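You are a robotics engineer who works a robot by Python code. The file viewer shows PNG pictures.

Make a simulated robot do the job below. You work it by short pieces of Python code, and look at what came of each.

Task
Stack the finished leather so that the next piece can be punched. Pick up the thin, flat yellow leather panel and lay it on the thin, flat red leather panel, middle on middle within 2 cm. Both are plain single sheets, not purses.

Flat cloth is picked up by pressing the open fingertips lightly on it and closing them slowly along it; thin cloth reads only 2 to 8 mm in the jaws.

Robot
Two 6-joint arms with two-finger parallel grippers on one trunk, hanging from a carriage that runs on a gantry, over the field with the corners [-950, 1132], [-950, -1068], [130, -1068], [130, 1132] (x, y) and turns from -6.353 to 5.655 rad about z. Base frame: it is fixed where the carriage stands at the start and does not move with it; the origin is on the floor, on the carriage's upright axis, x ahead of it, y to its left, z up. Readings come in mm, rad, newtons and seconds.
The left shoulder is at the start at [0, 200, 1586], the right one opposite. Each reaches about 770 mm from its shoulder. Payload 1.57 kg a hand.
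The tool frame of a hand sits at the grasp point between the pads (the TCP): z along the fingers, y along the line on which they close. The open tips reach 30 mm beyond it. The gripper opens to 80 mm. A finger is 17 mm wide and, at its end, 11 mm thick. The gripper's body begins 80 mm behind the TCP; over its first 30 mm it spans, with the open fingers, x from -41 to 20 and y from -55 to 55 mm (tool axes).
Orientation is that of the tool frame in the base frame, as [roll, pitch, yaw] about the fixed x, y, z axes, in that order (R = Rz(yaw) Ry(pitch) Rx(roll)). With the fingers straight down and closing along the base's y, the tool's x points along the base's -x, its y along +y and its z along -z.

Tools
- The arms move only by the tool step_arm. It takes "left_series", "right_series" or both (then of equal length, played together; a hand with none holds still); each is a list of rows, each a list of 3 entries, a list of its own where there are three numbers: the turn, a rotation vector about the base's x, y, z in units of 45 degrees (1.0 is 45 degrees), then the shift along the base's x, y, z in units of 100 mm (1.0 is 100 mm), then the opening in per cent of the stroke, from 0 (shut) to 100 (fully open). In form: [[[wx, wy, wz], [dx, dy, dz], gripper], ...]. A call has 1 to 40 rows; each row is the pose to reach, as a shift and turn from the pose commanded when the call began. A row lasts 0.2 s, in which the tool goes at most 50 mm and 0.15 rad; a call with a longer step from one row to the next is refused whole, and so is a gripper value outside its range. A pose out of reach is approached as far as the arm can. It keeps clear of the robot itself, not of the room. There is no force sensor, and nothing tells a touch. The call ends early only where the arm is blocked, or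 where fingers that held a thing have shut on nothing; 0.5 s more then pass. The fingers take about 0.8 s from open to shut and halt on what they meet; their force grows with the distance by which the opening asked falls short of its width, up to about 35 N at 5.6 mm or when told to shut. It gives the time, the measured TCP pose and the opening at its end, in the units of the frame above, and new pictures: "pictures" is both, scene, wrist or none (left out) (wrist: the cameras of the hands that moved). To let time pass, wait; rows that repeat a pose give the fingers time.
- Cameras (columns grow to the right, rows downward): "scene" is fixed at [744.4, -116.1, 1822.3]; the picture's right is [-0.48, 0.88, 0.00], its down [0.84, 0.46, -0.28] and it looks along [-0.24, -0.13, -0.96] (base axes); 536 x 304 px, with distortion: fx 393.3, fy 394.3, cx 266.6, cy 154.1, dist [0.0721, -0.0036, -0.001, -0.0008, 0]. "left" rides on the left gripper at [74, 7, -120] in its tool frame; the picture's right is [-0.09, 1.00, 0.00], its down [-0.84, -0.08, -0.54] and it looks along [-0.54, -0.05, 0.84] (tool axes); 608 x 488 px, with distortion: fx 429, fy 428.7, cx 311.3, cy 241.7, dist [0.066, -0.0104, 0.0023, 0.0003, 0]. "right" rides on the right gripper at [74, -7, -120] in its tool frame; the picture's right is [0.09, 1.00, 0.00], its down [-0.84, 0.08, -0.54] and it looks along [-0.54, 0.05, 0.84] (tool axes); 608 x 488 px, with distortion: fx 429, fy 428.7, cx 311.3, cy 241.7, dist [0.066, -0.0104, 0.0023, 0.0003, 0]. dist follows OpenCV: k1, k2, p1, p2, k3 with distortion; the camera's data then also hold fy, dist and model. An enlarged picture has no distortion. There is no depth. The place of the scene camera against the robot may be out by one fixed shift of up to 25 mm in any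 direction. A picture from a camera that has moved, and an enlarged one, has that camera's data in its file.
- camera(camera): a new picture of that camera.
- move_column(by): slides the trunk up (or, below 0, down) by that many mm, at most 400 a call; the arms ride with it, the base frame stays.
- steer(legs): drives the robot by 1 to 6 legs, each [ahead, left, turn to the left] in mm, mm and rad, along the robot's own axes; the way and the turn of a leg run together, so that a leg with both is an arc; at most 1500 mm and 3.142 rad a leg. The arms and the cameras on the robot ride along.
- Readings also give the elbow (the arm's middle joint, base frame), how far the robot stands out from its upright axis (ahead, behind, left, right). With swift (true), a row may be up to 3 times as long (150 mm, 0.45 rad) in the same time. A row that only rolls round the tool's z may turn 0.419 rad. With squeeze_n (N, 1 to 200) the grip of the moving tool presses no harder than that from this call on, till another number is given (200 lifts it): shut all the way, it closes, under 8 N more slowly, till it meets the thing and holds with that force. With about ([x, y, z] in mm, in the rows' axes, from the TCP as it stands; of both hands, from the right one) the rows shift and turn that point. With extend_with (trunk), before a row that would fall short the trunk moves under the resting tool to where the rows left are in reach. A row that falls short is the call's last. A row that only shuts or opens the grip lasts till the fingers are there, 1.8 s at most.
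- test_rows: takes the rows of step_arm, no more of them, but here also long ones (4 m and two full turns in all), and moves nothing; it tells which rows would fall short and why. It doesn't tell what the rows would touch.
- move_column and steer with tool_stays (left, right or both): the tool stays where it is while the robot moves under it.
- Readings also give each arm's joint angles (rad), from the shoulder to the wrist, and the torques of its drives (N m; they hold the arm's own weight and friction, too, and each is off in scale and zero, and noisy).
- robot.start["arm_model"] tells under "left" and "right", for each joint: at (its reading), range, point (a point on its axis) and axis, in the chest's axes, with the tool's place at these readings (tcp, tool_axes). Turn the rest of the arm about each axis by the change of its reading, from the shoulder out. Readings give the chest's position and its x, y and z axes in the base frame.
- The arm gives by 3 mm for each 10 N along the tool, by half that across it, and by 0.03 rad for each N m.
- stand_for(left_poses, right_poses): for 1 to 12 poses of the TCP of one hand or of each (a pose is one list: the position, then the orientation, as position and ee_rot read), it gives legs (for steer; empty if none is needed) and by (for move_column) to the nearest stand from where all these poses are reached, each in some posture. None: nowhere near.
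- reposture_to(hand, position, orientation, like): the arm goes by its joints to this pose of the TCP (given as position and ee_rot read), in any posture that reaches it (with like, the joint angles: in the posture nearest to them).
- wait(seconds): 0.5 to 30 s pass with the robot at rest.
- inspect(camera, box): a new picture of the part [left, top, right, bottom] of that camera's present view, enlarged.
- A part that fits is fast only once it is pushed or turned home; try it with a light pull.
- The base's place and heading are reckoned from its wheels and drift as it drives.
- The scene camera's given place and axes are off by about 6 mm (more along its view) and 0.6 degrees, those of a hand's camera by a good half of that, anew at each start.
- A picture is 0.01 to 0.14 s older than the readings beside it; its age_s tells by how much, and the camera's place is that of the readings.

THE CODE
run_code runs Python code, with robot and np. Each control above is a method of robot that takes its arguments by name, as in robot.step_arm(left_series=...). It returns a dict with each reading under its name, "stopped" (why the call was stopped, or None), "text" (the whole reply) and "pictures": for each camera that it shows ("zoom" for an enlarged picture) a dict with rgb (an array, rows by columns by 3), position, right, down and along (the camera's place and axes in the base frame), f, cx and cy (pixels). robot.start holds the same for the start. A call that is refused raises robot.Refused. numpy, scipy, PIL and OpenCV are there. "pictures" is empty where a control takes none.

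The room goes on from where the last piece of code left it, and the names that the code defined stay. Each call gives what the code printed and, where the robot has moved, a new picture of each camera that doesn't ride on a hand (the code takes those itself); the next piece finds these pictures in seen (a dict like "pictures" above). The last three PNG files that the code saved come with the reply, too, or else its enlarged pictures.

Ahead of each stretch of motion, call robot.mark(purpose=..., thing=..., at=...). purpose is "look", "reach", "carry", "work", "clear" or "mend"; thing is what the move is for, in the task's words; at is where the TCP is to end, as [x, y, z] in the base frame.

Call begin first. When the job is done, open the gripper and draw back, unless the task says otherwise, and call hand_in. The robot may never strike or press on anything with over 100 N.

Request:
begin()

```text
The code runs in /workdir/runs/start0.
time: 0.0
left_position: [228.9, 199.8, 893.0]
left_ee_rot: [-3.141, -0.001, -3.142]
left_opening: 79.9
left_joint angles: [0.0, 0.094, 0.0, 0.827, 0.0, -0.922, 0.0]
left_joint torques: [0.06, 5.0, 0.36, 2.57, 0.06, -0.03, 0.04]
left_elbow: [63.2, 200.0, 1284.9]
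right_position: [161.3, -224.2, 893.1]
right_ee_rot: [-3.14, 0.001, -3.14]
right_opening: 80.0
right_joint angles: [0.141, -0.143, 0.0, 1.101, 0.0, -0.958, -0.141]
right_joint torques: [-0.13, 2.21, -0.02, 2.61, 0.01, -0.02, -0.01]
right_elbow: [-10.9, -198.4, 1280.9]
trunk travel left (down, up): [-585.0, 51.0]
robot x, y, heading: [-1.1, -0.1, 0.0]
stands out: [281.0, 94.0, 263.0, 278.0]
chest position: [-0.2, 0.5, 1586.3]
chest axes: [[1.0, 0.0, 0.0], [0.0, 1.0, 0.0], [0.0, 0.0, 1.0]]
at 0 s; pictures: scene
```

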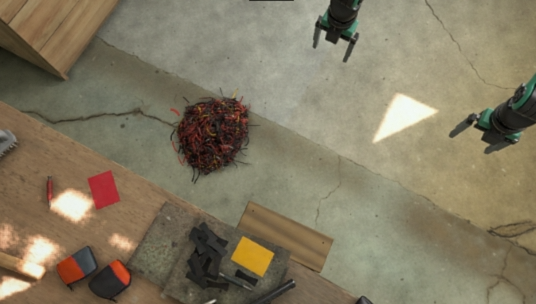

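```python
from PIL import Image
s=robot.start
print(s.keys())
p=s['pictures']['scene']
print({k:v for k,v in p.items() if k!='rgb'})
print(s['arm_model'])
Image.fromarray(p['rgb']).resize((1608,912),Image.LANCZOS).save('scene.png')
z1=robot.inspect(camera='scene',box=[170,195,350,304])
z2=robot.inspect(camera='scene',box=[20,140,200,304])
Image.fromarray(z1['pictures']['zoom']['rgb']).save('z1.png')
Image.fromarray(z2['pictures']['zoom']['rgb']).save('z2.png')
print({k:v for k,v in z1['pictures']['zoom'].items() if k!='rgb'})
```

```text
dict_keys(['stopped', 'text', 'time', 'left_position', 'left_ee_rot', 'left_opening', 'left_joint angles', 'left_joint torques', 'left_elbow', 'right_position', 'right_ee_rot', 'right_opening', 'right_joint angles', 'right_joint torques', 'right_elbow', 'trunk travel left (down, up)', 'robot x, y, heading', 'stands out', 'chest position', 'chest axes', 'pictures', 'arm_model'])
{'position': array([ 744.4, -116.1, 1822.3]), 'right': array([-0.4775,  0.8786,  0.    ]), 'down': array([ 0.8441,  0.4587, -0.2778]), 'along': array([-0.2441, -0.1326, -0.9606]), 'f': 393.3, 'cx': 266.6, 'cy': 154.1, 'fy': 394.3, 'dist': array([ 0.0721, -0.0036, -0.001 , -0.0008,  0.    ]), 'model': 'radial', 'age_s': 0.114}
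{'left': {'at': [0.0, 0.09477, 0.0, 0.82659, -0.00017, -0.92136, 0.00017], 'range': [[-1.8675, 1.8675], [-1.15192, 2.16421], [0.0, 0.0], [0.03491, 2.56563], [-2.86234, 2.86234], [-0.95993, 2.00713], [-3.00197, 3.00197]], 'point': [[0.0, 199.6, 95.2], [0.0, 199.6, 0.0], [8.6, 199.6, -90.4], [62.0, 199.6, -298.4], [101.7, 199.6, -370.5], [229.0, 199.6, -467.1], [229.0, 199.6, -537.1]], 'axis': [[0.0, 0.0, 1.0], [0.0001, -1.0, 0.0], [0.0, 0.0, 0.0], [0.0001, -1.0, 0.0], [-0.7965, -0.0001, 0.6047], [0.0, -1.0, -0.0001], [-0.0001, -0.0001, 1.0]], 'slides': [False, False, False, False, False, False, False], 'tcp': [229.0, 199.6, -692.1], 'tool_axes': [[-1.0, -0.0002, -0.0001], [-0.0002, 1.0, 0.0001], [0.0001, 0.0001, -1.0]]}, 'right': {'at': [0.14067, -0.14224, 0.0, 1.1006, -0.00035, -0.95801, -0.14067], 'range': [[-1.8675, 1.8675], [-1.15192, 2.16421], [0.0, 0.0], [0.03491, 2.56563], [-2.86234, 2.86234], [-0.95993, 2.00713], [-3.00197, 3.00197]], 'point': [[0.0, -199.6, 95.2], [0.0, -199.6, 0.0], [-12.8, -197.8, -89.9], [-9.8, -198.2, -304.6], [32.1, -204.1, -375.2], [161.7, -222.5, -467.1], [161.7, -222.5, -537.1]], 'axis': [[0.0, 0.0, -1.0], [-0.1401, -0.9901, 0.0], [0.0, 0.0, 0.0], [-0.1401, -0.9901, 0.0], [0.8102, -0.1147, -0.5749], [-0.14, -0.9902, 0.0002], [0.0003, -0.0003, -1.0]], 'slides': [False, False, False, False, False, False, False], 'tcp': [161.7, -222.5, -692.1], 'tool_axes': [[-1.0, -0.0002, -0.0003], [-0.0002, 1.0, -0.0003], [0.0003, -0.0003, -1.0]]}}
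{'position': array([ 744.4, -116.1, 1822.3]), 'right': array([-0.4775,  0.8786,  0.    ]), 'down': array([ 0.8441,  0.4587, -0.2778]), 'along': array([-0.2441, -0.1326, -0.9606]), 'f': 1119.8, 'cx': 286.4, 'cy': -115.6, 'age_s': 0.114}
at 0 s; pictures: scene.png, z1.png, z2.png
```

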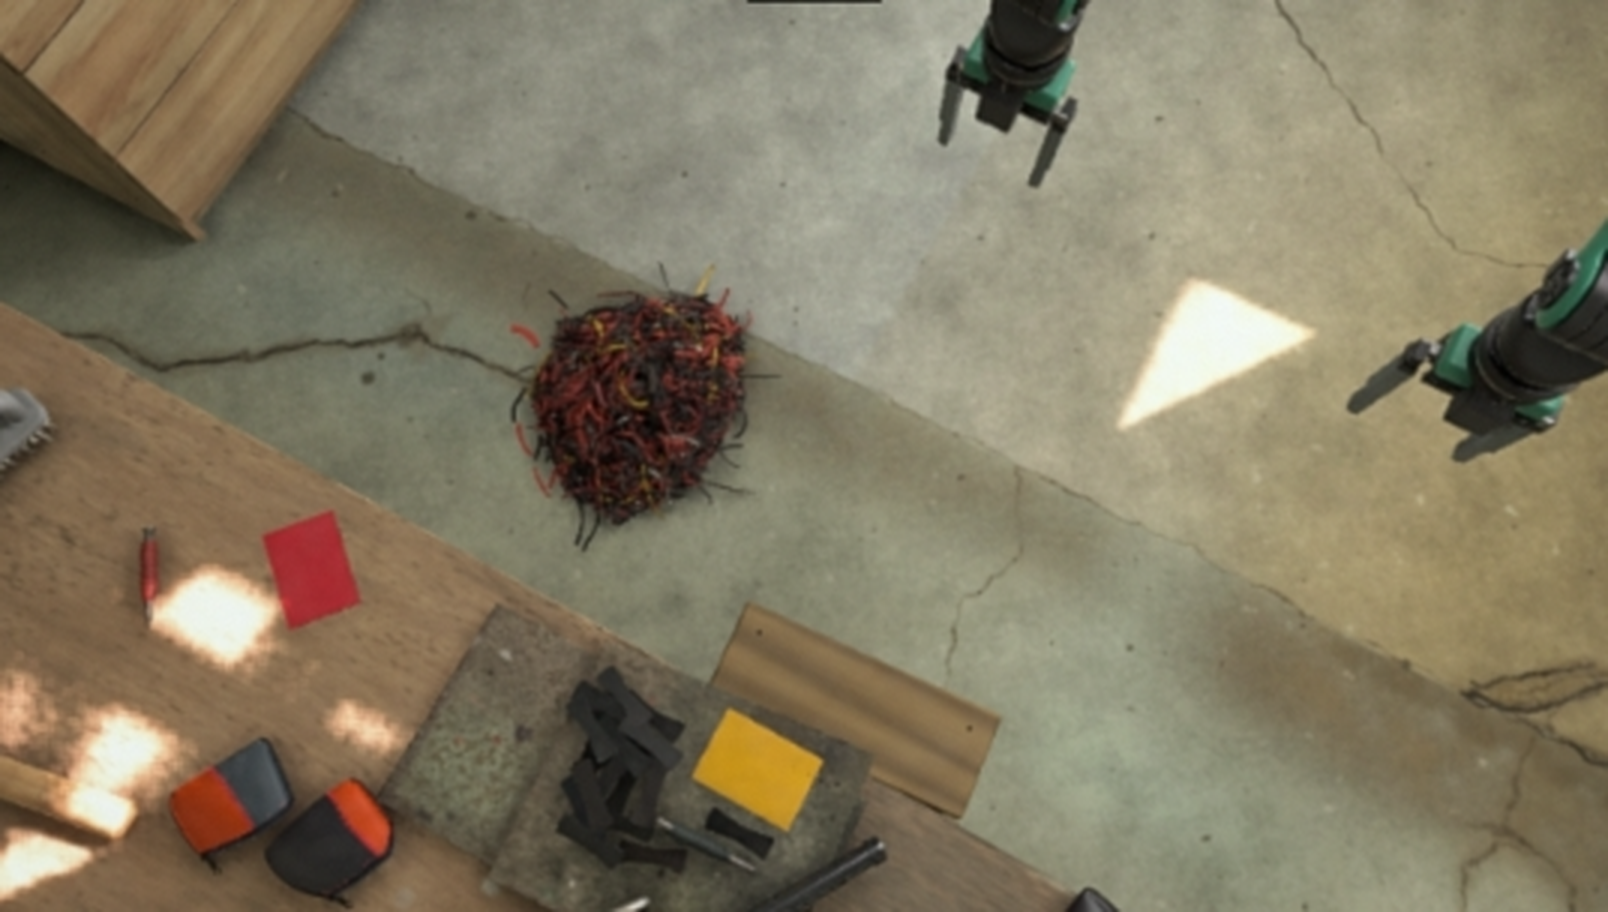

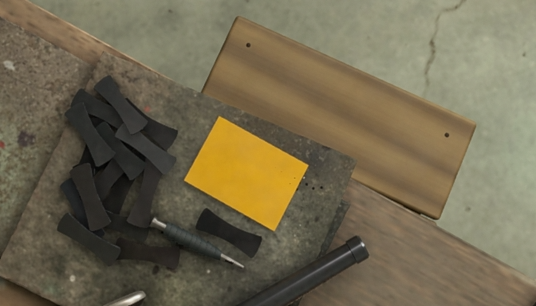

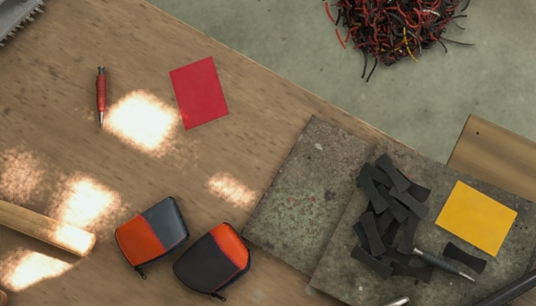

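```python
import cv2
def ray(p,u,v):
    if 'dist' in p and p.get('dist') is not None:
        K=np.array([[p['f'],0,p['cx']],[0,p.get('fy',p['f']),p['cy']],[0,0,1]])
        x,y=cv2.undistortPoints(np.array([[[u,v]]],float),K,np.array(p['dist'],float))[0,0]
    else:
        x=(u-p['cx'])/p['f'];y=(v-p['cy'])/p['f']
    d=np.array(p['right'])*x+np.array(p['down'])*y+np.array(p['along'])
    return np.array(p['position'],float),d/np.linalg.norm(d)
def atz(p,u,v,z):
    o,d=ray(p,u,v); return o+d*(z-o[2])/d[2]
def proj(p,P):
    q=np.array(P,float)-p['position']
    c=np.array([q@p['right'],q@p['down'],q@p['along']])
    if p.get('dist') is not None:
        K=np.array([[p['f'],0,p['cx']],[0,p.get('fy',p['f']),p['cy']],[0,0,1]])
        return cv2.projectPoints(c.reshape(1,3),np.zeros(3),np.zeros(3),K,np.array(p['dist'],float))[0].ravel()
    return np.array([c[0]/c[2]*p['f']+p['cx'],c[1]/c[2]*p['f']+p['cy']])
sc=s['pictures']['scene']
for z in (600,700,750,800,850,900):
    print(z,atz(sc,253,256.5,z).round(),atz(sc,103.5,190,z).round(),atz(sc,0,101,z).round(),atz(sc,355,300,z).round())
for c in('left','right'):
    r=robot.camera(camera=c); pp=r['pictures'][c]
    Image.fromarray(pp['rgb']).save(c+'.png'); print({k:v for k,v in pp.items() if k!='rgb'})
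    globals()['p0_'+c]=pp
```

```text
600 [ 733. -168.  600.] [ 778. -675.  600.] [  691. -1132.   600.] [697. 149. 600.]
700 [ 734. -164.  700.] [ 776. -629.  700.] [  695. -1049.   700.] [701. 127. 700.]
750 [ 735. -162.  750.] [ 774. -607.  750.] [  697. -1008.   750.] [703. 117. 750.]
800 [ 735. -160.  800.] [ 773. -584.  800.] [ 700. -966.  800.] [705. 106. 800.]
850 [ 736. -158.  850.] [ 771. -561.  850.] [ 702. -924.  850.] [706.  95. 850.]
900 [ 736. -156.  900.] [ 770. -538.  900.] [ 704. -883.  900.] [708.  84. 900.]
{'position': array([ 155.6,  206.2, 1014.1]), 'right': array([9.060e-02, 9.959e-01, 6.000e-04]), 'down': array([ 0.837 , -0.0764,  0.5418]), 'along': array([ 0.5397, -0.0486, -0.8405]), 'f': 429.0, 'cx': 311.3, 'cy': 241.7, 'fy': 428.7, 'dist': array([ 0.066 , -0.0104,  0.0023,  0.0003,  0.    ]), 'model': 'radial', 'age_s': 0.025}
{'position': array([  87.5, -231.1, 1013.8]), 'right': array([-0.0918,  0.9957, -0.0017]), 'down': array([0.836 , 0.078 , 0.5432]), 'along': array([ 0.5411,  0.0484, -0.8396]), 'f': 429.0, 'cx': 311.3, 'cy': 241.7, 'fy': 428.7, 'dist': array([ 0.066 , -0.0104,  0.0023,  0.0003,  0.    ]), 'model': 'radial', 'age_s': 0.031}
at 0 s; pictures: left.png, right.png
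```

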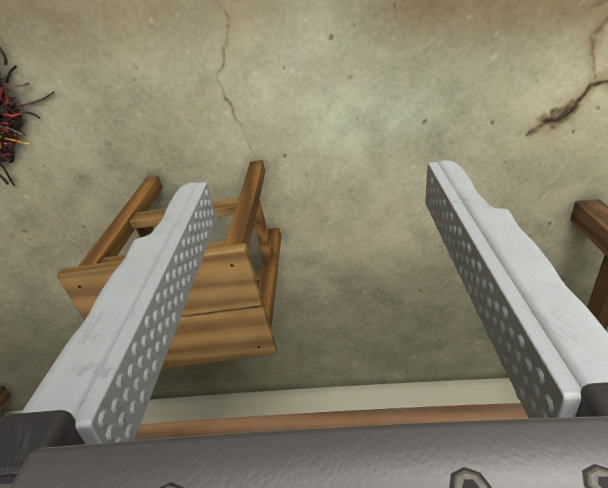

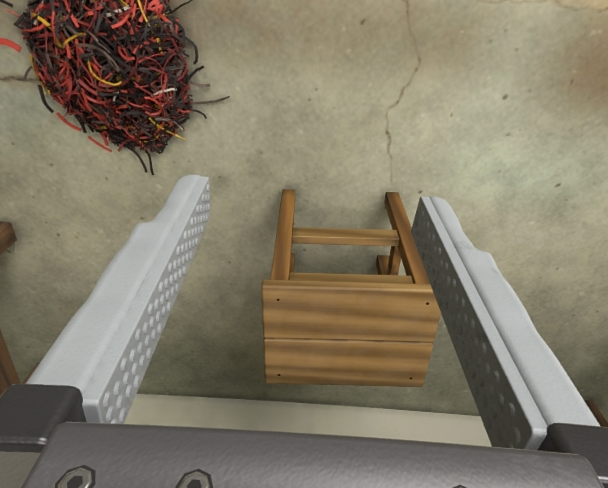

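```python
zy=robot.inspect(camera='scene',box=[208,231,298,282])['pictures']['zoom']
zr=robot.inspect(camera='scene',box=[58,164,148,215])['pictures']['zoom']
zb=robot.inspect(camera='scene',box=[180,244,390,304])['pictures']['zoom']
for n,q in(('zy',zy),('zr',zr),('zb',zb)):
    im=Image.fromarray(q['rgb']); print(im.size); im.resize((im.width*2,im.height*2),Image.LANCZOS).save(n+'.png')
for h in ('right','left'):
  for z in (780,830):
    try:
        r=robot.stand_for(**{h+'_poses':[[735,-160,z,np.pi,0,np.pi],[735,-160,z+100,np.pi,0,np.pi]]})
        print(h,z,r['text'])
    except Exception as e: print(e)
```

```text
(536, 306)
(536, 306)
(536, 306)
right 780 legs: None
by: None
right 830 legs: None
by: None
left 780 legs: None
by: None
left 830 legs: None
by: None
at 0 s; pictures: scene, zy.png, zr.png, zb.png
```

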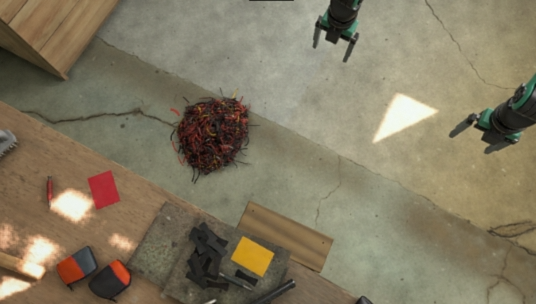

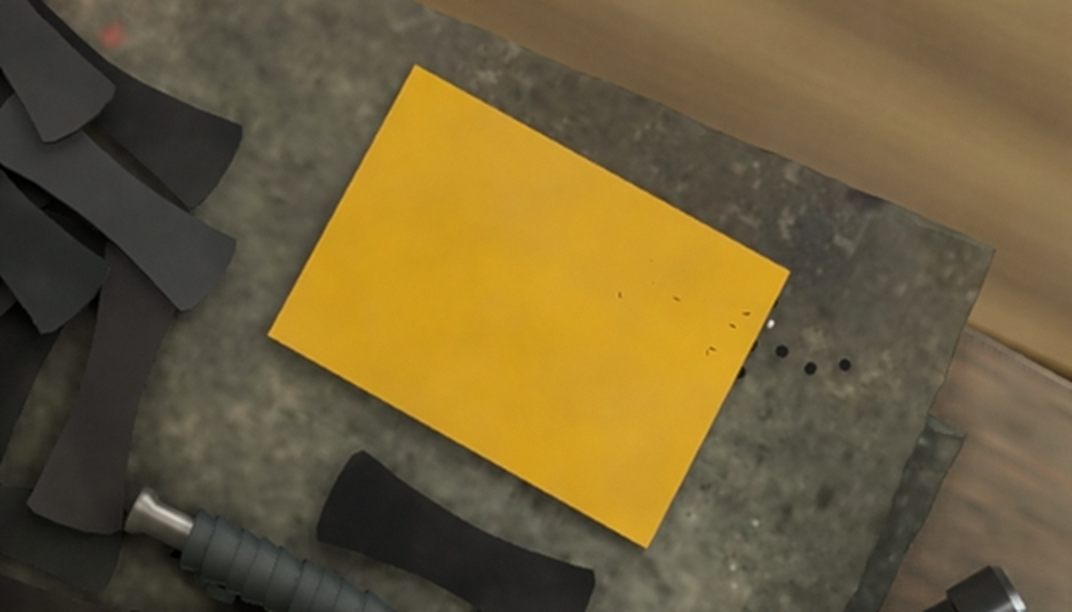

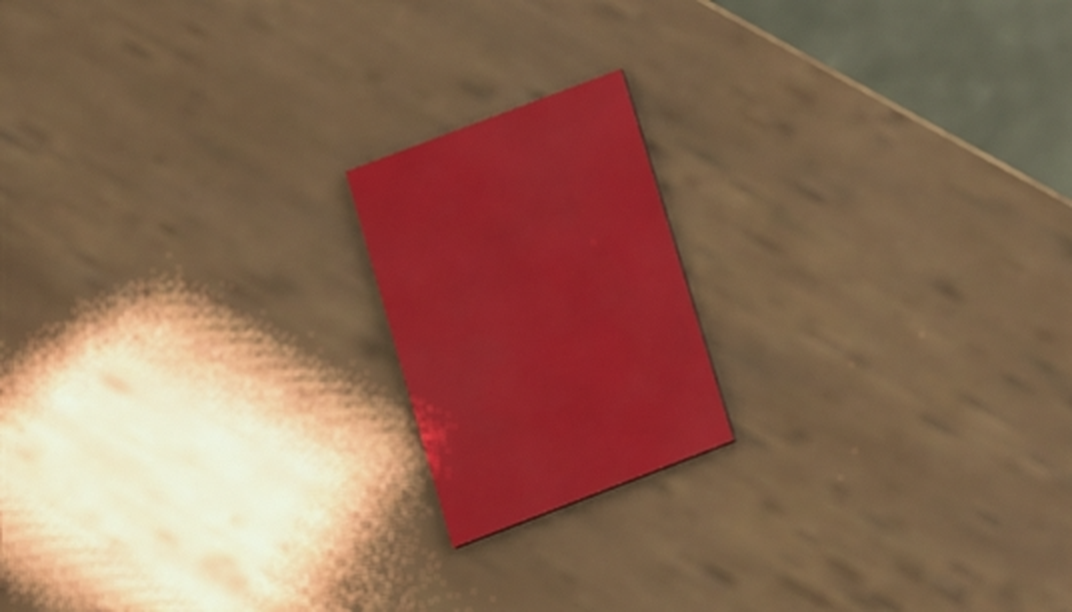

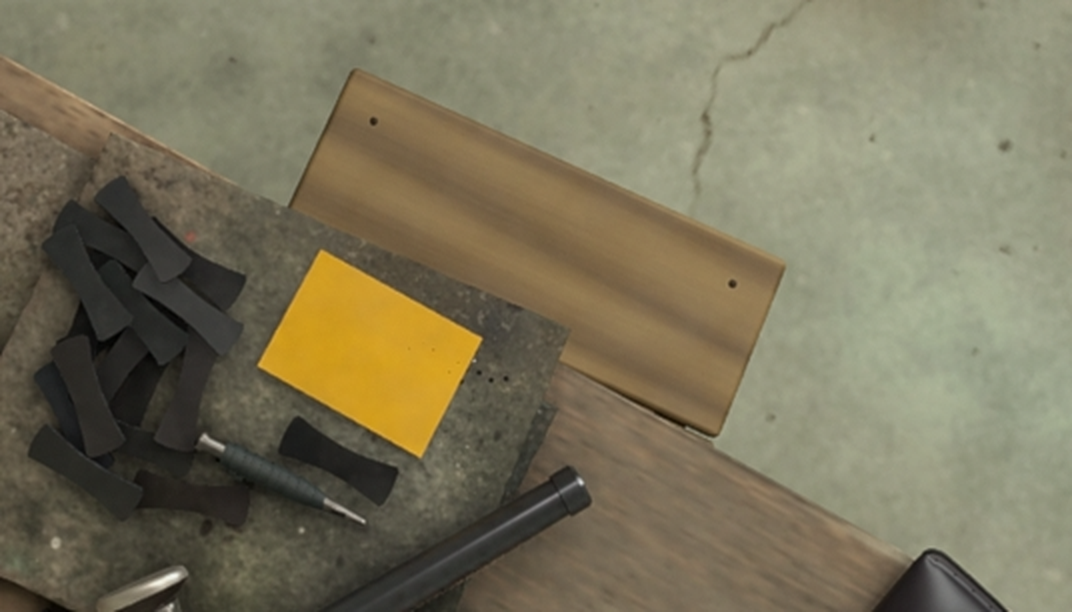

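```python
from scipy.spatial.transform import Rotation as Rot
from scipy.optimize import least_squares
M=s['arm_model']['right']
AT=np.array(M['at']);RG=np.array(M['range']);PT=np.array(M['point']);AX=np.array(M['axis'])
idx=[0,1,3,4,5,6]
def fk(q):
    P=np.array(M['tcp']);R=np.array(M['tool_axes']).T
    for i in idx[::-1]:
        r=Rot.from_rotvec(AX[i]/np.linalg.norm(AX[i])*(q[i]-AT[i])).as_matrix()
        P=PT[i]+r@(P-PT[i]);R=r@R
    return P,R
R0=np.diag([-1.,1,-1])
def Rtool(yaw,tilt): return Rot.from_euler('z',yaw,degrees=True).as_matrix()@Rot.from_euler('y',-tilt,degrees=True).as_matrix()@R0
def ik(P,R,chest,h,q0=None):
    Rz=Rot.from_euler('z',h).as_matrix();Pc=Rz.T@(np.array(P)-chest);Rc=Rz.T@R
    if q0 is None: q0=np.array([-np.arctan2(Pc[1]+200,Pc[0]),0.4,0,0.8,0,-0.8,0])
    def f(x):
        q=np.zeros(7);q[idx]=x;p,r=fk(q)
        return np.r_[p-Pc,300*Rot.from_matrix(r@Rc.T).as_rotvec()]
    lo=RG[idx,0].copy();lo[2]=0.3
    o=least_squares(f,np.clip(q0[idx],lo+1e-3,RG[idx,1]-1e-3),bounds=(lo,RG[idx,1]))
    q=np.zeros(7);q[idx]=o.x
    return q,np.linalg.norm(o.fun)
ycs=np.array([[415,65],[790,271],[646,548],[268,335]])/2-0.25
rcs=np.array([[347,172],[622,70],[733,439],[455,547]])/2-0.25
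for z in (750,800,850):
    for q,c in((zy,ycs),(zr,rcs)):
        C=np.array([atz(q,*a,z) for a in c]);E=np.roll(C,-1,0)-C
        print(z,C.mean(0).round(1),np.linalg.norm(E,axis=1).round(1),np.degrees(np.arctan2(E[:,1],E[:,0])).round(1))
h=1.3
for yc in(-250,-320):
  for t in(15,20,25):
    for nm,P,yaw in(('Y',[725,-160,850],0),('R',[765,-580,850],-45)):
        ok=[dz for dz in range(440,700,8) if ik(P,Rtool(yaw,t),np.array([128,yc,P[2]+dz]),h)[1]<0.3]
        print(yc,t,nm,ok[:1],ok[-1:])
```

```text
750 [ 734.4 -163.9  750. ] [95.  66.6 94.8 66.4] [ 9.040e+01  1.000e-01 -8.970e+01 -1.797e+02]
750 [ 772.7 -607.   750. ] [65.2 92.6 64.8 93.1] [ 140.2   50.4  -39.3 -129.4]
800 [ 734.9 -161.7  800. ] [90.6 63.5 90.4 63.3] [ 9.040e+01  1.000e-01 -8.970e+01 -1.797e+02]
800 [ 771.4 -584.1  800. ] [62.2 88.2 61.8 88.7] [ 140.2   50.4  -39.3 -129.4]
850 [ 735.4 -159.4  850. ] [86.2 60.4 86.  60.2] [ 9.040e+01  1.000e-01 -8.970e+01 -1.797e+02]
850 [ 770.  -561.3  850. ] [59.1 83.9 58.7 84.4] [ 140.2   50.4  -39.3 -129.4]
-250 15 Y [592] [608]
-250 15 R [] []
-250 20 Y [584] [616]
-250 20 R [512] [512]
-250 25 Y [576] [624]
-250 25 R [512] [528]
-320 15 Y [568] [576]
-320 15 R [536] [536]
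-320 20 Y [568] [584]
-320 20 R [544] [552]
-320 25 Y [560] [592]
-320 25 R [536] [560]
at 0 s; pictures: none, as the robot has not moved
```

```python
def show(r,keys=('stopped','time','right_position','right_ee_rot','right_opening','right_joint angles','right_joint torques','robot x, y, heading','chest position','trunk travel left (down, up)')):
    for k in keys: print(k,':',r.get(k))
def shot(name='w'):
    p=robot.camera(camera='right')['pictures']['right']
    im=Image.fromarray(p['rgb']);im.resize((im.width*2,im.height*2),Image.LANCZOS).save(name+'.png');return p
th=1.3;D=np.array([127.,-315.])
v=(th/2)/np.sin(th/2)*Rot.from_euler('z',-th/2).as_matrix()[:2,:2]@D
end=Rot.from_euler('z',th).apply([161.3,-224.2,893.1])+[*D,0]
robot.mark(purpose='reach',thing='yellow leather panel',at=[float(x) for x in end])
r=robot.steer(legs=[[float(v[0]),float(v[1]),th]])
print(r['text'])
```

```text
time: 3.6
left_position: [-5.5, -34.9, 893.7]
left_ee_rot: [-3.14, 0.0, -1.857]
left_opening: 79.9
left_joint angles: [0.0, 0.094, 0.0, 0.827, 0.0, -0.922, 0.0]
left_joint torques: [0.03, 5.38, 0.38, 2.13, 0.04, -0.08, 0.01]
left_elbow: [-49.6, -197.9, 1288.5]
right_position: [381.7, -219.2, 894.3]
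right_ee_rot: [-3.14, -0.001, -1.857]
right_opening: 80.0
right_joint angles: [0.141, -0.141, 0.0, 1.101, 0.0, -0.958, -0.141]
right_joint torques: [-0.16, 1.9, -0.04, 2.7, -0.01, 0.0, 0.01]
right_elbow: [308.8, -378.1, 1282.5]
trunk travel left (down, up): [-585.0, 51.0]
robot x, y, heading: [119.6, -313.4, 1.288]
stands out: [281.0, 94.0, 263.0, 277.0]
chest position: [121.6, -312.1, 1585.8]
chest axes: [[0.282, 0.9594, 0.0], [-0.9594, 0.282, 0.0001], [0.0, -0.0001, 1.0]]
cut short: leg 1
at 4 s; pictures: scene
```

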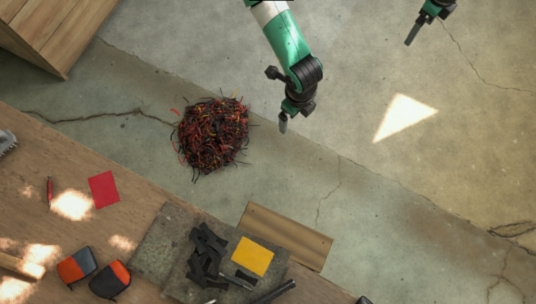

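```python
chest=np.array(r['chest position']);h=np.arctan2(r['chest axes'][0][1],r['chest axes'][0][0])
T=23
for P in([620,-175],[640,-170],[724,-162]):
    ok=[z for z in range(880,1100,6) if ik([*P,z],Rtool(0,T),chest,h)[1]<0.3];print(P,ok[:1],ok[-1:])
ok=[z for z in range(880,1100,6) if ik([763,-576,z],Rtool(-40,T),chest,h)[1]<0.3];print('red',ok[:1],ok[-1:])
def pose(r): return np.array(r['right_position']),Rot.from_euler('xyz',r['right_ee_rot']).as_matrix()
def ease(n): 
    t=np.arange(1,n+1)/n; return (1-np.cos(np.pi*t))/2
def mkrows(P0,Ra,poses,grips):
    return [[[float(x) for x in Rot.from_matrix(R@Ra.T).as_rotvec()/(np.pi/4)],[float(x) for x in (np.array(P)-P0)/100],float(g)] for (P,R),g in zip(poses,grips)]
P0,Ra=pose(r)
P1=np.array([625,-175,965.]);n=16;y0=np.degrees(h)
poses=[(P0+(P1-P0)*np.array([e,e,e**1.5]),Rtool(y0*(1-e),T*e)) for e in ease(n)]
print([round(ik(P,R,chest,h)[1],1) for P,R in poses])
rows=mkrows(P0,Ra,poses,100-30*ease(n))
print(robot.test_rows(right_series=rows)['text'])
```

```text
[620, -175] [922] [976]
[640, -170] [934] [982]
[724, -162] [1000] [1024]
red [1030] [1054]
[np.float64(0.0), np.float64(0.0), np.float64(0.0), np.float64(0.0), np.float64(0.0), np.float64(0.0), np.float64(0.0), np.float64(0.0), np.float64(0.0), np.float64(0.0), np.float64(0.0), np.float64(0.0), np.float64(0.0), np.float64(0.0), np.float64(0.0), np.float64(0.0)]
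every row is in reach
at 4 s; pictures: scene
```

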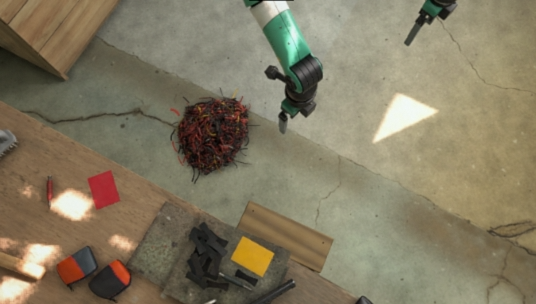

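```python
robot.mark(purpose='reach',thing='yellow leather panel',at=P1.tolist())
r=robot.step_arm(right_series=rows);show(r)
w1=shot()
```

```text
stopped : None
time : 7.2
right_position : [624.0, -175.4, 964.9]
right_ee_rot : [3.138, 0.397, -3.141]
right_opening : 58.1
right_joint angles : [0.574, 0.195, 0.0, 0.974, -0.328, -0.885, 0.881]
right_joint torques : [0.33, 7.06, 0.03, 3.13, -0.14, 0.16, -0.03]
robot x, y, heading : [119.7, -313.5, 1.288]
chest position : [121.8, -312.3, 1585.8]
trunk travel left (down, up) : [-585.0, 51.0]
at 7 s; pictures: scene, w.png
```

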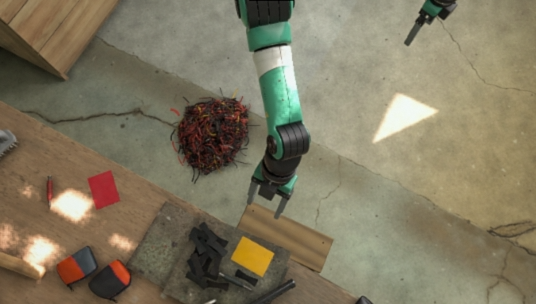

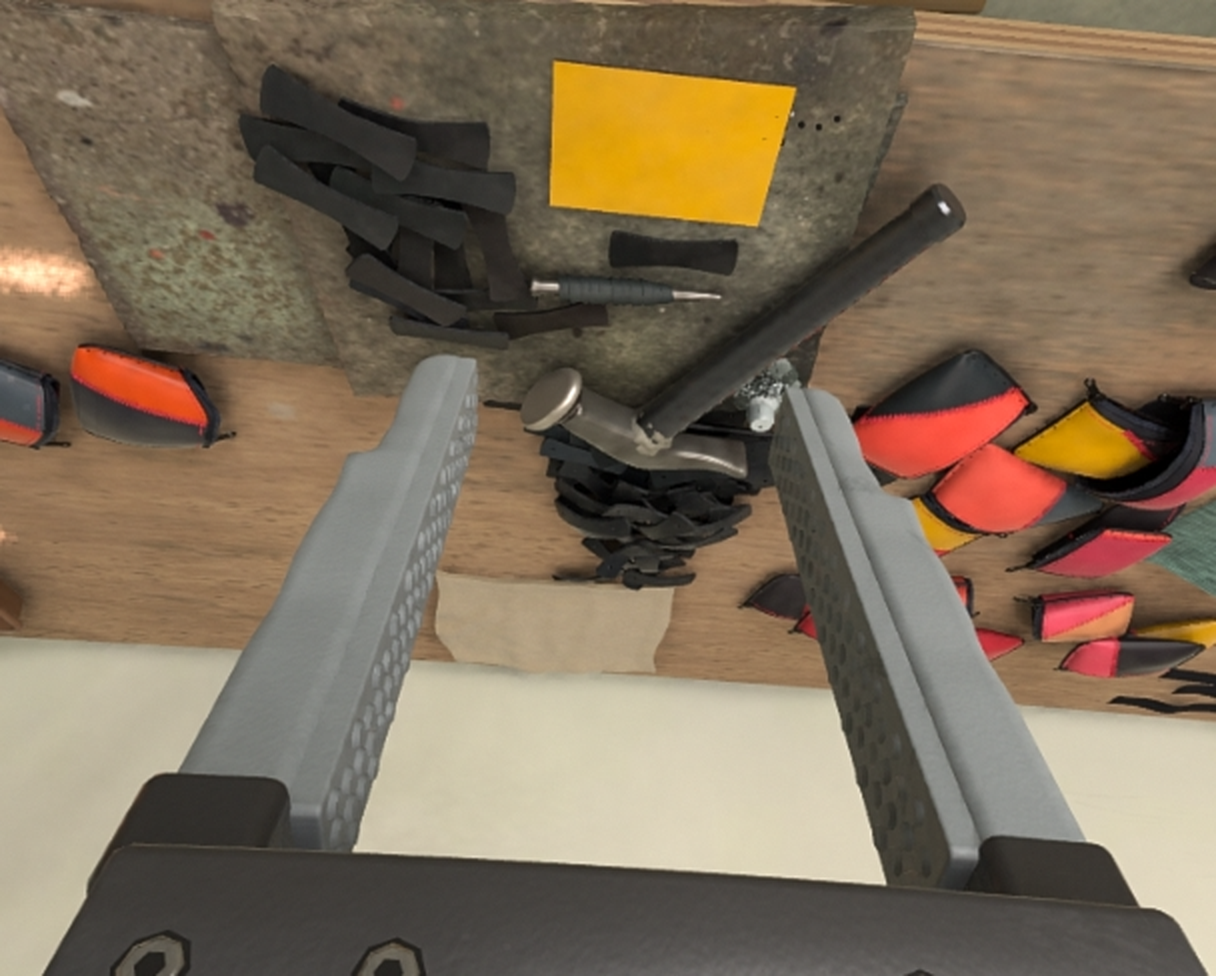

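```python
def score(rgb,col):
    a=rgb.astype(float)
    if col=='y': return (a[...,0]+a[...,1])/2-a[...,2]
    return a[...,0]-1.3*a[...,1]
from scipy.ndimage import map_coordinates
def refine(p,cs,col,w=4):
    S=score(p['rgb'],col);cs=np.array(cs,float);L=[]
    for i in range(4):
        a,b=cs[i],cs[(i+1)%4];d=(b-a)/np.linalg.norm(b-a);nn=np.array([-d[1],d[0]]);pts=[]
        for t in np.linspace(.1,.9,25):
            c=a+(b-a)*t;ss=np.linspace(-w,w,41);Q=c+ss[:,None]*nn
            v=map_coordinates(S,[Q[:,1],Q[:,0]],order=1);g=np.abs(np.gradient(v))**3
            pts.append(c+nn*(g@ss)/g.sum())
        vx,vy,x0,y0=cv2.fitLine(np.array(pts,np.float32),cv2.DIST_HUBER,0,.01,.01).ravel()
        L.append(np.cross([x0,y0,1],[x0+vx,y0+vy,1]))
    o=[np.cross(L[i-1],L[i]) for i in range(4)]
    return np.array([x[:2]/x[2] for x in o])
def tri(obs):
    A=np.zeros((3,3));b=np.zeros(3);rs=[ray(p,*uv) for p,uv in obs]
    for o,d in rs:
        N=np.eye(3)-np.outer(d,d);A+=N;b+=N@o
    X=np.linalg.solve(A,b)
    return X,[round(float(np.linalg.norm(np.cross(X-o,d))),1) for o,d in rs]
ycs=refine(zy,ycs,'y');rcs=refine(zr,rcs,'r')
y1=refine(w1,np.array([[554,61],[796,88],[757,226],[550,205]])/2-.25,'y')
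print(y1)
for a,b in zip(ycs,y1): print(tri([(zy,a),(w1,b)]))
for z in (780,800,820,840):
    for q,c in((zy,ycs),(w1,y1)):
        C=np.array([atz(q,*a,z) for a in c]);E=np.roll(C,-1,0)-C
        print(z,C.mean(0).round(1),np.linalg.norm(E,axis=1).round(1),np.degrees(np.arctan2(E[:,1],E[:,0])).round(1))
zg=robot.inspect(camera='scene',box=[222,175,312,226])['pictures']['zoom']
Pm,Rm=pose(r);im=cv2.resize(zg['rgb'],None,fx=2,fy=2,interpolation=cv2.INTER_CUBIC)
for sy in(-1,1):
    for sx in(-1,1):
        uv=proj(zg,Pm+Rm@[sx*8.5,sy*29,30]);print(sx,sy,uv*2);cv2.circle(im,tuple(int(x) for x in uv*2),3,(255,0,0),-1)
Image.fromarray(im).save('zg.png')
```

```text
[[276.52501956  30.20580081]
 [397.80453563  43.48872451]
 [378.30558673 112.81636699]
 [274.35176042 102.32437063]]
(array([ 699.8907992 , -209.71674895,  719.05952659]), [4.7, 4.7])
(array([ 698.47599135, -112.92172656,  724.41028523]), [3.8, 3.8])
(array([ 767.14048409, -112.75812318,  721.71160831]), [3.6, 3.6])
(array([ 768.58358935, -210.05779953,  717.84690432]), [4.2, 4.2])
780 [ 734.7 -162.6  780. ] [92.6 64.9 92.5 64.8] [  90.3    0.2  -89.7 -179.8]
780 [ 692.2 -161.8  780. ] [78.9 55.3 79.1 55.2] [ 89.5  -0.5 -90.6 179.4]
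800 [ 734.9 -161.7  800. ] [90.8 63.6 90.8 63.6] [  90.3    0.2  -89.7 -179.8]
800 [ 678.5 -163.4  800. ] [73.  51.2 73.2 51.1] [ 89.5  -0.5 -90.6 179.4]
820 [ 735.1 -160.8  820. ] [89.  62.4 89.  62.3] [  90.3    0.2  -89.7 -179.8]
820 [ 664.9 -165.1  820. ] [67.1 47.  67.3 47. ] [ 89.5  -0.5 -90.6 179.4]
840 [ 735.3 -160.   840. ] [87.3 61.1 87.2 61.1] [  90.3    0.2  -89.7 -179.8]
840 [ 651.2 -166.7  840. ] [61.2 42.9 61.4 42.8] [ 89.5  -0.5 -90.6 179.4]
-1 -1 [375.16148168 388.76959766]
1 -1 [416.15524786 321.71405818]
-1 1 [646.8822201  536.07468414]
1 1 [685.12781605 466.73834135]
at 7 s; pictures: zg.png
```

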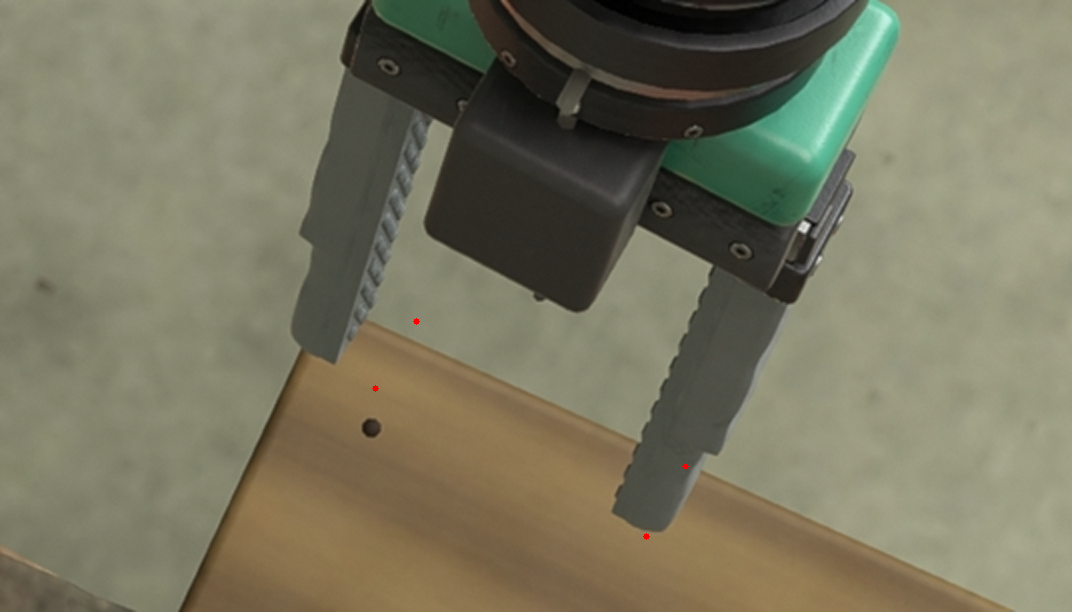

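```python
Pc,Rc=P1.copy(),Rtool(0,T)
for nm,P,yaw in(('Y',[729,-157],0),('R',[771,-620],-40)):
    ok=[z for z in range(960,1160,3) if ik([*P,z],Rtool(yaw,T),chest,h)[1]<0.3];print(nm,ok[:1],ok[-1:])
    for z in range(ok[0]-40,ok[-1]+41,10):
        t=robot.test_rows(right_series=mkrows(Pc,Rc,[([729,-157,1015],Rc),([*P,(ok[0]+ok[-1])/2],Rtool(yaw,T)),([*P,z],Rtool(yaw,T))],[70]*3))
        print(z,t['text'][:250].replace('\n',' | '))
```

```text
Y [1002] [1029]
962 right hand would fall short: row 3 (row 3: the arm is stretched; short by 40.0 mm and 0.0 rad; the last pose is in reach with the trunk moved by -50.0 mm; with extend_with the robot looks for a place from which the rows are in reach)
972 right hand would fall short: row 3 (row 3: the arm is stretched; short by 30.0 mm and 0.0 rad; the last pose is in reach with the trunk moved by -50.0 mm; with extend_with the robot looks for a place from which the rows are in reach)
982 right hand would fall short: row 3 (row 3: the arm is stretched; short by 20.0 mm and 0.0 rad; the last pose is in reach with the trunk moved by -50.0 mm; with extend_with the robot looks for a place from which the rows are in reach)
992 right hand would fall short: row 3 (row 3: the arm is stretched; short by 10.0 mm and 0.0 rad; no clear posture reaches the last pose from here; with extend_with the robot looks for a place from which the rows are in reach)
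1002 every row is in reach
1012 every row is in reach
1022 every row is in reach
1032 every row is in reach
1042 right hand would fall short: row 3 (row 3: joint 5 at its end (1 is at the shoulder); short by 10.0 mm and 0.0 rad; no clear posture reaches the last pose from here; it does with the tool turned by [0.244, 0.0, 0.105] rad about the base axes; with ex
1052 right hand would fall short: row 3 (row 3: joint 5 at its end (1 is at the shoulder); short by 20.0 mm and 0.0 rad; the last pose is in reach with the trunk moved by 50.0 mm; with extend_with the robot looks for a place from which the rows are in rea
1062 right hand would fall short: row 3 (row 3: joint 5 at its end (1 is at the shoulder); short by 30.0 mm and 0.0 rad; the last pose is in reach with the trunk moved by 50.0 mm; with extend_with the robot looks for a place from which the rows are in rea
R [1059] [1077]
1019 right hand would fall short: row 2, 3 (row 2: joint 5 at its end (1 is at the shoulder); short by 408.0 mm and 0.611 rad; the last pose is in reach with the trunk moved by -50.0 mm; with extend_with the robot looks for a place from which the rows are
1029 right hand would fall short: row 2, 3 (row 2: joint 5 at its end (1 is at the shoulder); short by 408.0 mm and 0.611 rad; the last pose is in reach with the trunk moved by -50.0 mm; with extend_with the robot looks for a place from which the rows are
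1039 right hand would fall short: row 2, 3 (row 2: joint 5 at its end (1 is at the shoulder); short by 408.0 mm and 0.611 rad; no clear posture reaches the last pose from here; with extend_with the robot looks for a place from which the rows are in reach)
1049 right hand would fall short: row 2, 3 (row 2: joint 5 at its end (1 is at the shoulder); short by 408.0 mm and 0.611 rad; no clear posture reaches the last pose from here; with extend_with the robot looks for a place from which the rows are in reach)
1059 right hand would fall short: row 2, 3 (row 2: joint 5 at its end (1 is at the shoulder); short by 408.0 mm and 0.611 rad; another posture of the arm reaches the last pose; with extend_with the robot looks for a place from which the rows are in reach)
1069 right hand would fall short: row 2, 3 (row 2: joint 5 at its end (1 is at the shoulder); short by 408.0 mm and 0.611 rad; another posture of the arm reaches the last pose; with extend_with the robot looks for a place from which the rows are in reach)
1079 right hand would fall short: row 2, 3 (row 2: joint 5 at its end (1 is at the shoulder); short by 408.0 mm and 0.611 rad; another posture of the arm reaches the last pose; with extend_with the robot looks for a place from which the rows are in reach)
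1089 right hand would fall short: row 2, 3 (row 2: joint 5 at its end (1 is at the shoulder); short by 408.0 mm and 0.611 rad; no clear posture reaches the last pose from here; it does with the tool turned by [0.017, -0.244, 0.07] rad about the base axes;
1099 right hand would fall short: row 2, 3 (row 2: joint 5 at its end (1 is at the shoulder); short by 408.0 mm and 0.611 rad; no clear posture reaches the last pose from here; it does with the tool turned by [0.017, -0.244, 0.07] rad about the base axes;
1109 right hand would fall short: row 2, 3 (row 2: joint 5 at its end (1 is at the shoulder); short by 408.0 mm and 0.611 rad; the last pose is in reach with the trunk moved by 50.0 mm; with extend_with the robot looks for a place from which the rows are
at 7 s; pictures: scene
```

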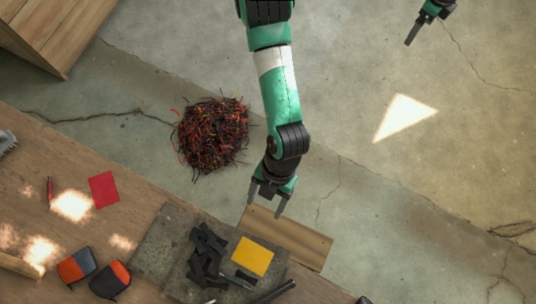

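```python
P2=np.array([728,-157,1028.]);n=7
poses=[(Pc+(P2-Pc)*np.array([e,e,e**1.25]),Rc) for e in ease(n)]
print([round(float(ik(P,R,chest,h)[1]),1) for P,R in poses])
rows=mkrows(Pc,Rc,poses,[70]*n)
t=robot.test_rows(right_series=rows)['text'];print(t)
if t.startswith('every'):
    robot.mark(purpose='reach',thing='yellow leather panel',at=[728,-157,770])
    r=robot.step_arm(right_series=rows);show(r)
    if r['stopped'] is None:
        r=robot.move_column(by=-258);show(r)
    w2=shot()
```

```text
[0.0, 0.0, 0.0, 0.0, 0.0, 0.0, 0.0]
every row is in reach
stopped : None
time : 9.2
right_position : [728.3, -157.2, 1026.6]
right_ee_rot : [3.138, 0.397, -3.141]
right_opening : 58.1
right_joint angles : [0.717, 0.501, 0.0, 0.771, -0.255, -0.944, 0.681]
right_joint torques : [-0.14, 9.99, 0.08, 3.62, -0.22, 0.36, -0.01]
robot x, y, heading : [119.7, -313.5, 1.288]
chest position : [121.7, -312.3, 1585.8]
trunk travel left (down, up) : [-585.0, 51.0]
stopped : None
time : 12.9
right_position : [728.5, -158.9, 769.4]
right_ee_rot : [3.138, 0.397, -3.139]
right_opening : 58.1
right_joint angles : [0.717, 0.496, 0.0, 0.782, -0.255, -0.951, 0.679]
right_joint torques : [-0.01, 10.41, -0.04, 3.44, -0.2, 0.39, 0.02]
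robot x, y, heading : [119.7, -313.5, 1.288]
chest position : [122.1, -311.5, 1327.0]
trunk travel left (down, up) : [-327.0, 309.0]
at 13 s; pictures: scene, w.png
```

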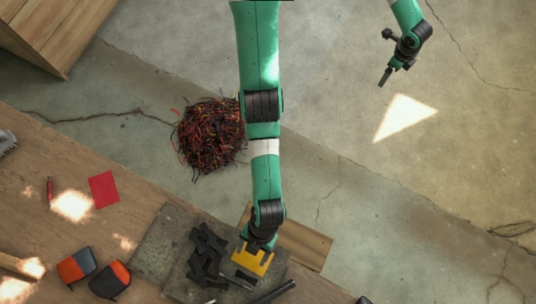

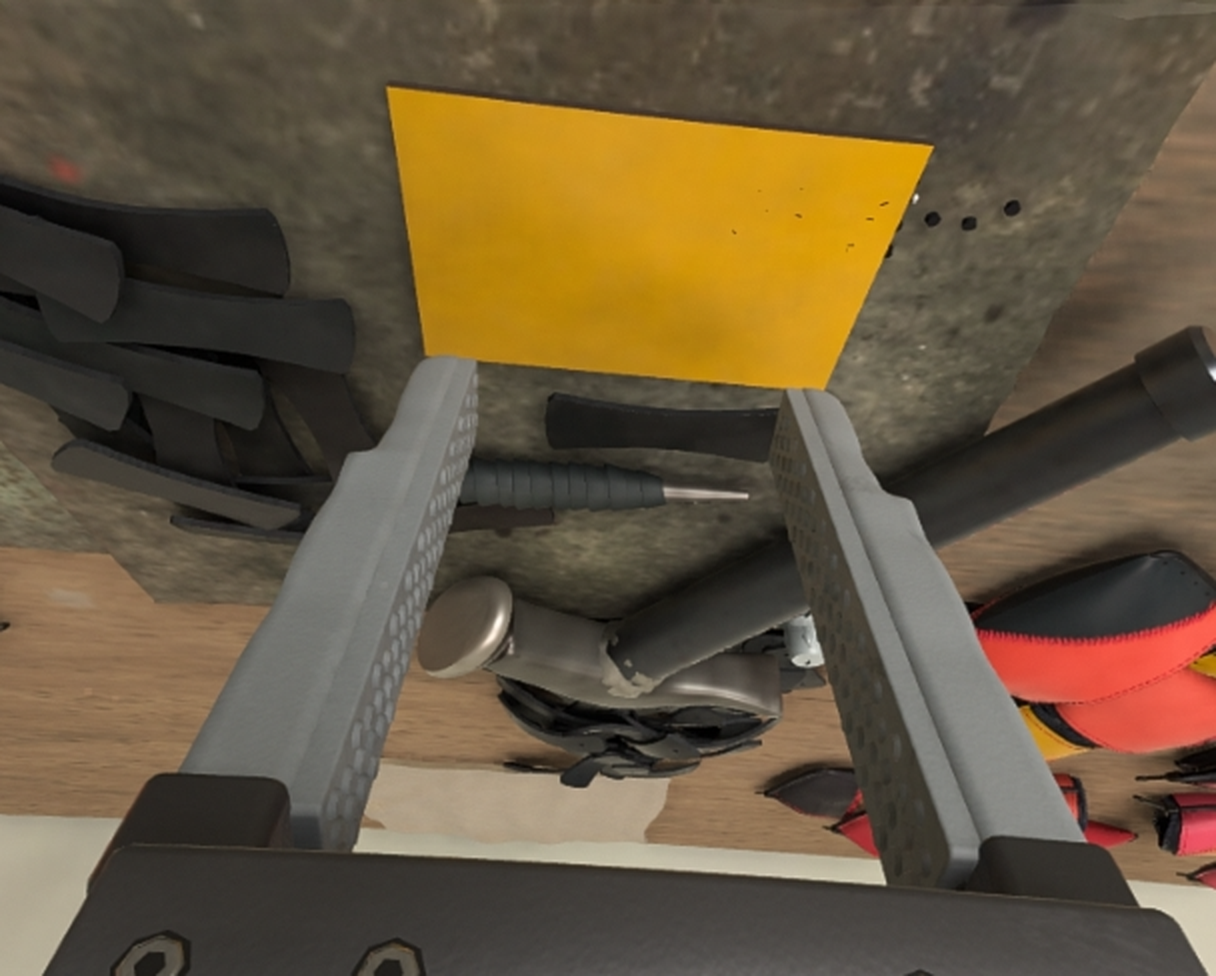

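```python
y2=refine(w2,np.array([[387,87],[933,146],[825,390],[425,355]])/2-.25,'y')
print(y2*2)
for a,b in zip(y1,y2): print(tri([(w1,a),(w2,b)]))
for z in (714,717,720,723):
    for q,c in((zy,ycs),(w1,y1),(w2,y2)):
        C=np.array([atz(q,*a,z) for a in c]);E=np.roll(C,-1,0)-C
        print(z,C.mean(0).round(1),np.linalg.norm(E,axis=1).round(1),np.degrees(np.arctan2(E[:,1],E[:,0])).round(1))
Pm,Rm=pose(r)
for sy in(-1,1):
    for sx in(-1,1): print(sx,sy,proj(w2,Pm+Rm@[sx*8.5,sy*29,30])*2,(Pm+Rm@[sx*8.5,sy*29,30]).round(1))
zf=robot.inspect(camera='right',box=[170,150,470,290])['pictures']['zoom'];Image.fromarray(cv2.resize(zf['rgb'],None,fx=2,fy=2,interpolation=cv2.INTER_CUBIC)).save('zf.png')
zs=robot.inspect(camera='scene',box=[208,231,298,282])['pictures']['zoom'];Image.fromarray(cv2.resize(zs['rgb'],None,fx=2,fy=2,interpolation=cv2.INTER_CUBIC)).save('zs.png')
```

```text
[[385.90182682  87.22497994]
 [932.49232588 146.31255714]
 [821.73568024 391.22485091]
 [424.72616106 355.01915946]]
(array([ 705.43267412, -205.721415  ,  708.26836561]), [0.2, 0.2])
(array([ 709.6715369 , -104.32462524,  702.60602536]), [0.2, 0.2])
(array([ 780.90152703, -104.98705683,  702.89447123]), [0.0, 0.0])
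(array([ 778.38977918, -206.93018697,  704.54380075]), [0.3, 0.3])
714 [ 734.1 -165.6  714. ] [98.4 69.  98.4 68.9] [  90.3    0.2  -89.7 -179.8]
714 [ 737.2 -156.5  714. ] [98.3 68.9 98.6 68.8] [ 89.5  -0.5 -90.6 179.4]
714 [ 734.9 -156.9  714. ] [95.1 66.3 94.9 66.1] [ 89.6  -0.4 -90.5 179.7]
717 [ 734.1 -165.4  717. ] [98.2 68.8 98.1 68.8] [  90.3    0.2  -89.7 -179.8]
717 [ 735.2 -156.7  717. ] [97.5 68.3 97.7 68.2] [ 89.5  -0.5 -90.6 179.4]
717 [ 732.3 -157.1  717. ] [93.  64.8 92.8 64.6] [ 89.6  -0.4 -90.5 179.7]
720 [ 734.1 -165.3  720. ] [97.9 68.6 97.9 68.6] [  90.3    0.2  -89.7 -179.8]
720 [ 733.1 -156.9  720. ] [96.6 67.7 96.8 67.6] [ 89.5  -0.5 -90.6 179.4]
720 [ 729.7 -157.3  720. ] [90.9 63.4 90.8 63.2] [ 89.6  -0.4 -90.5 179.7]
723 [ 734.2 -165.2  723. ] [97.6 68.4 97.6 68.4] [  90.3    0.2  -89.7 -179.8]
723 [ 731.1 -157.2  723. ] [95.7 67.1 95.9 66.9] [ 89.5  -0.5 -90.6 179.4]
723 [ 727.  -157.6  723. ] [88.9 61.9 88.7 61.8] [ 89.6  -0.4 -90.5 179.7]
-1 -1 [475.85695911 410.72024583] [ 748.1 -187.7  744.9]
1 -1 [475.76819796 330.0783318 ] [ 732.4 -187.8  738.4]
-1 1 [766.76035567 434.55283945] [ 747.8 -129.7  745.1]
1 1 [783.43390406 356.72319886] [ 732.1 -129.8  738.5]
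at 13 s; pictures: zf.png, zs.png
```

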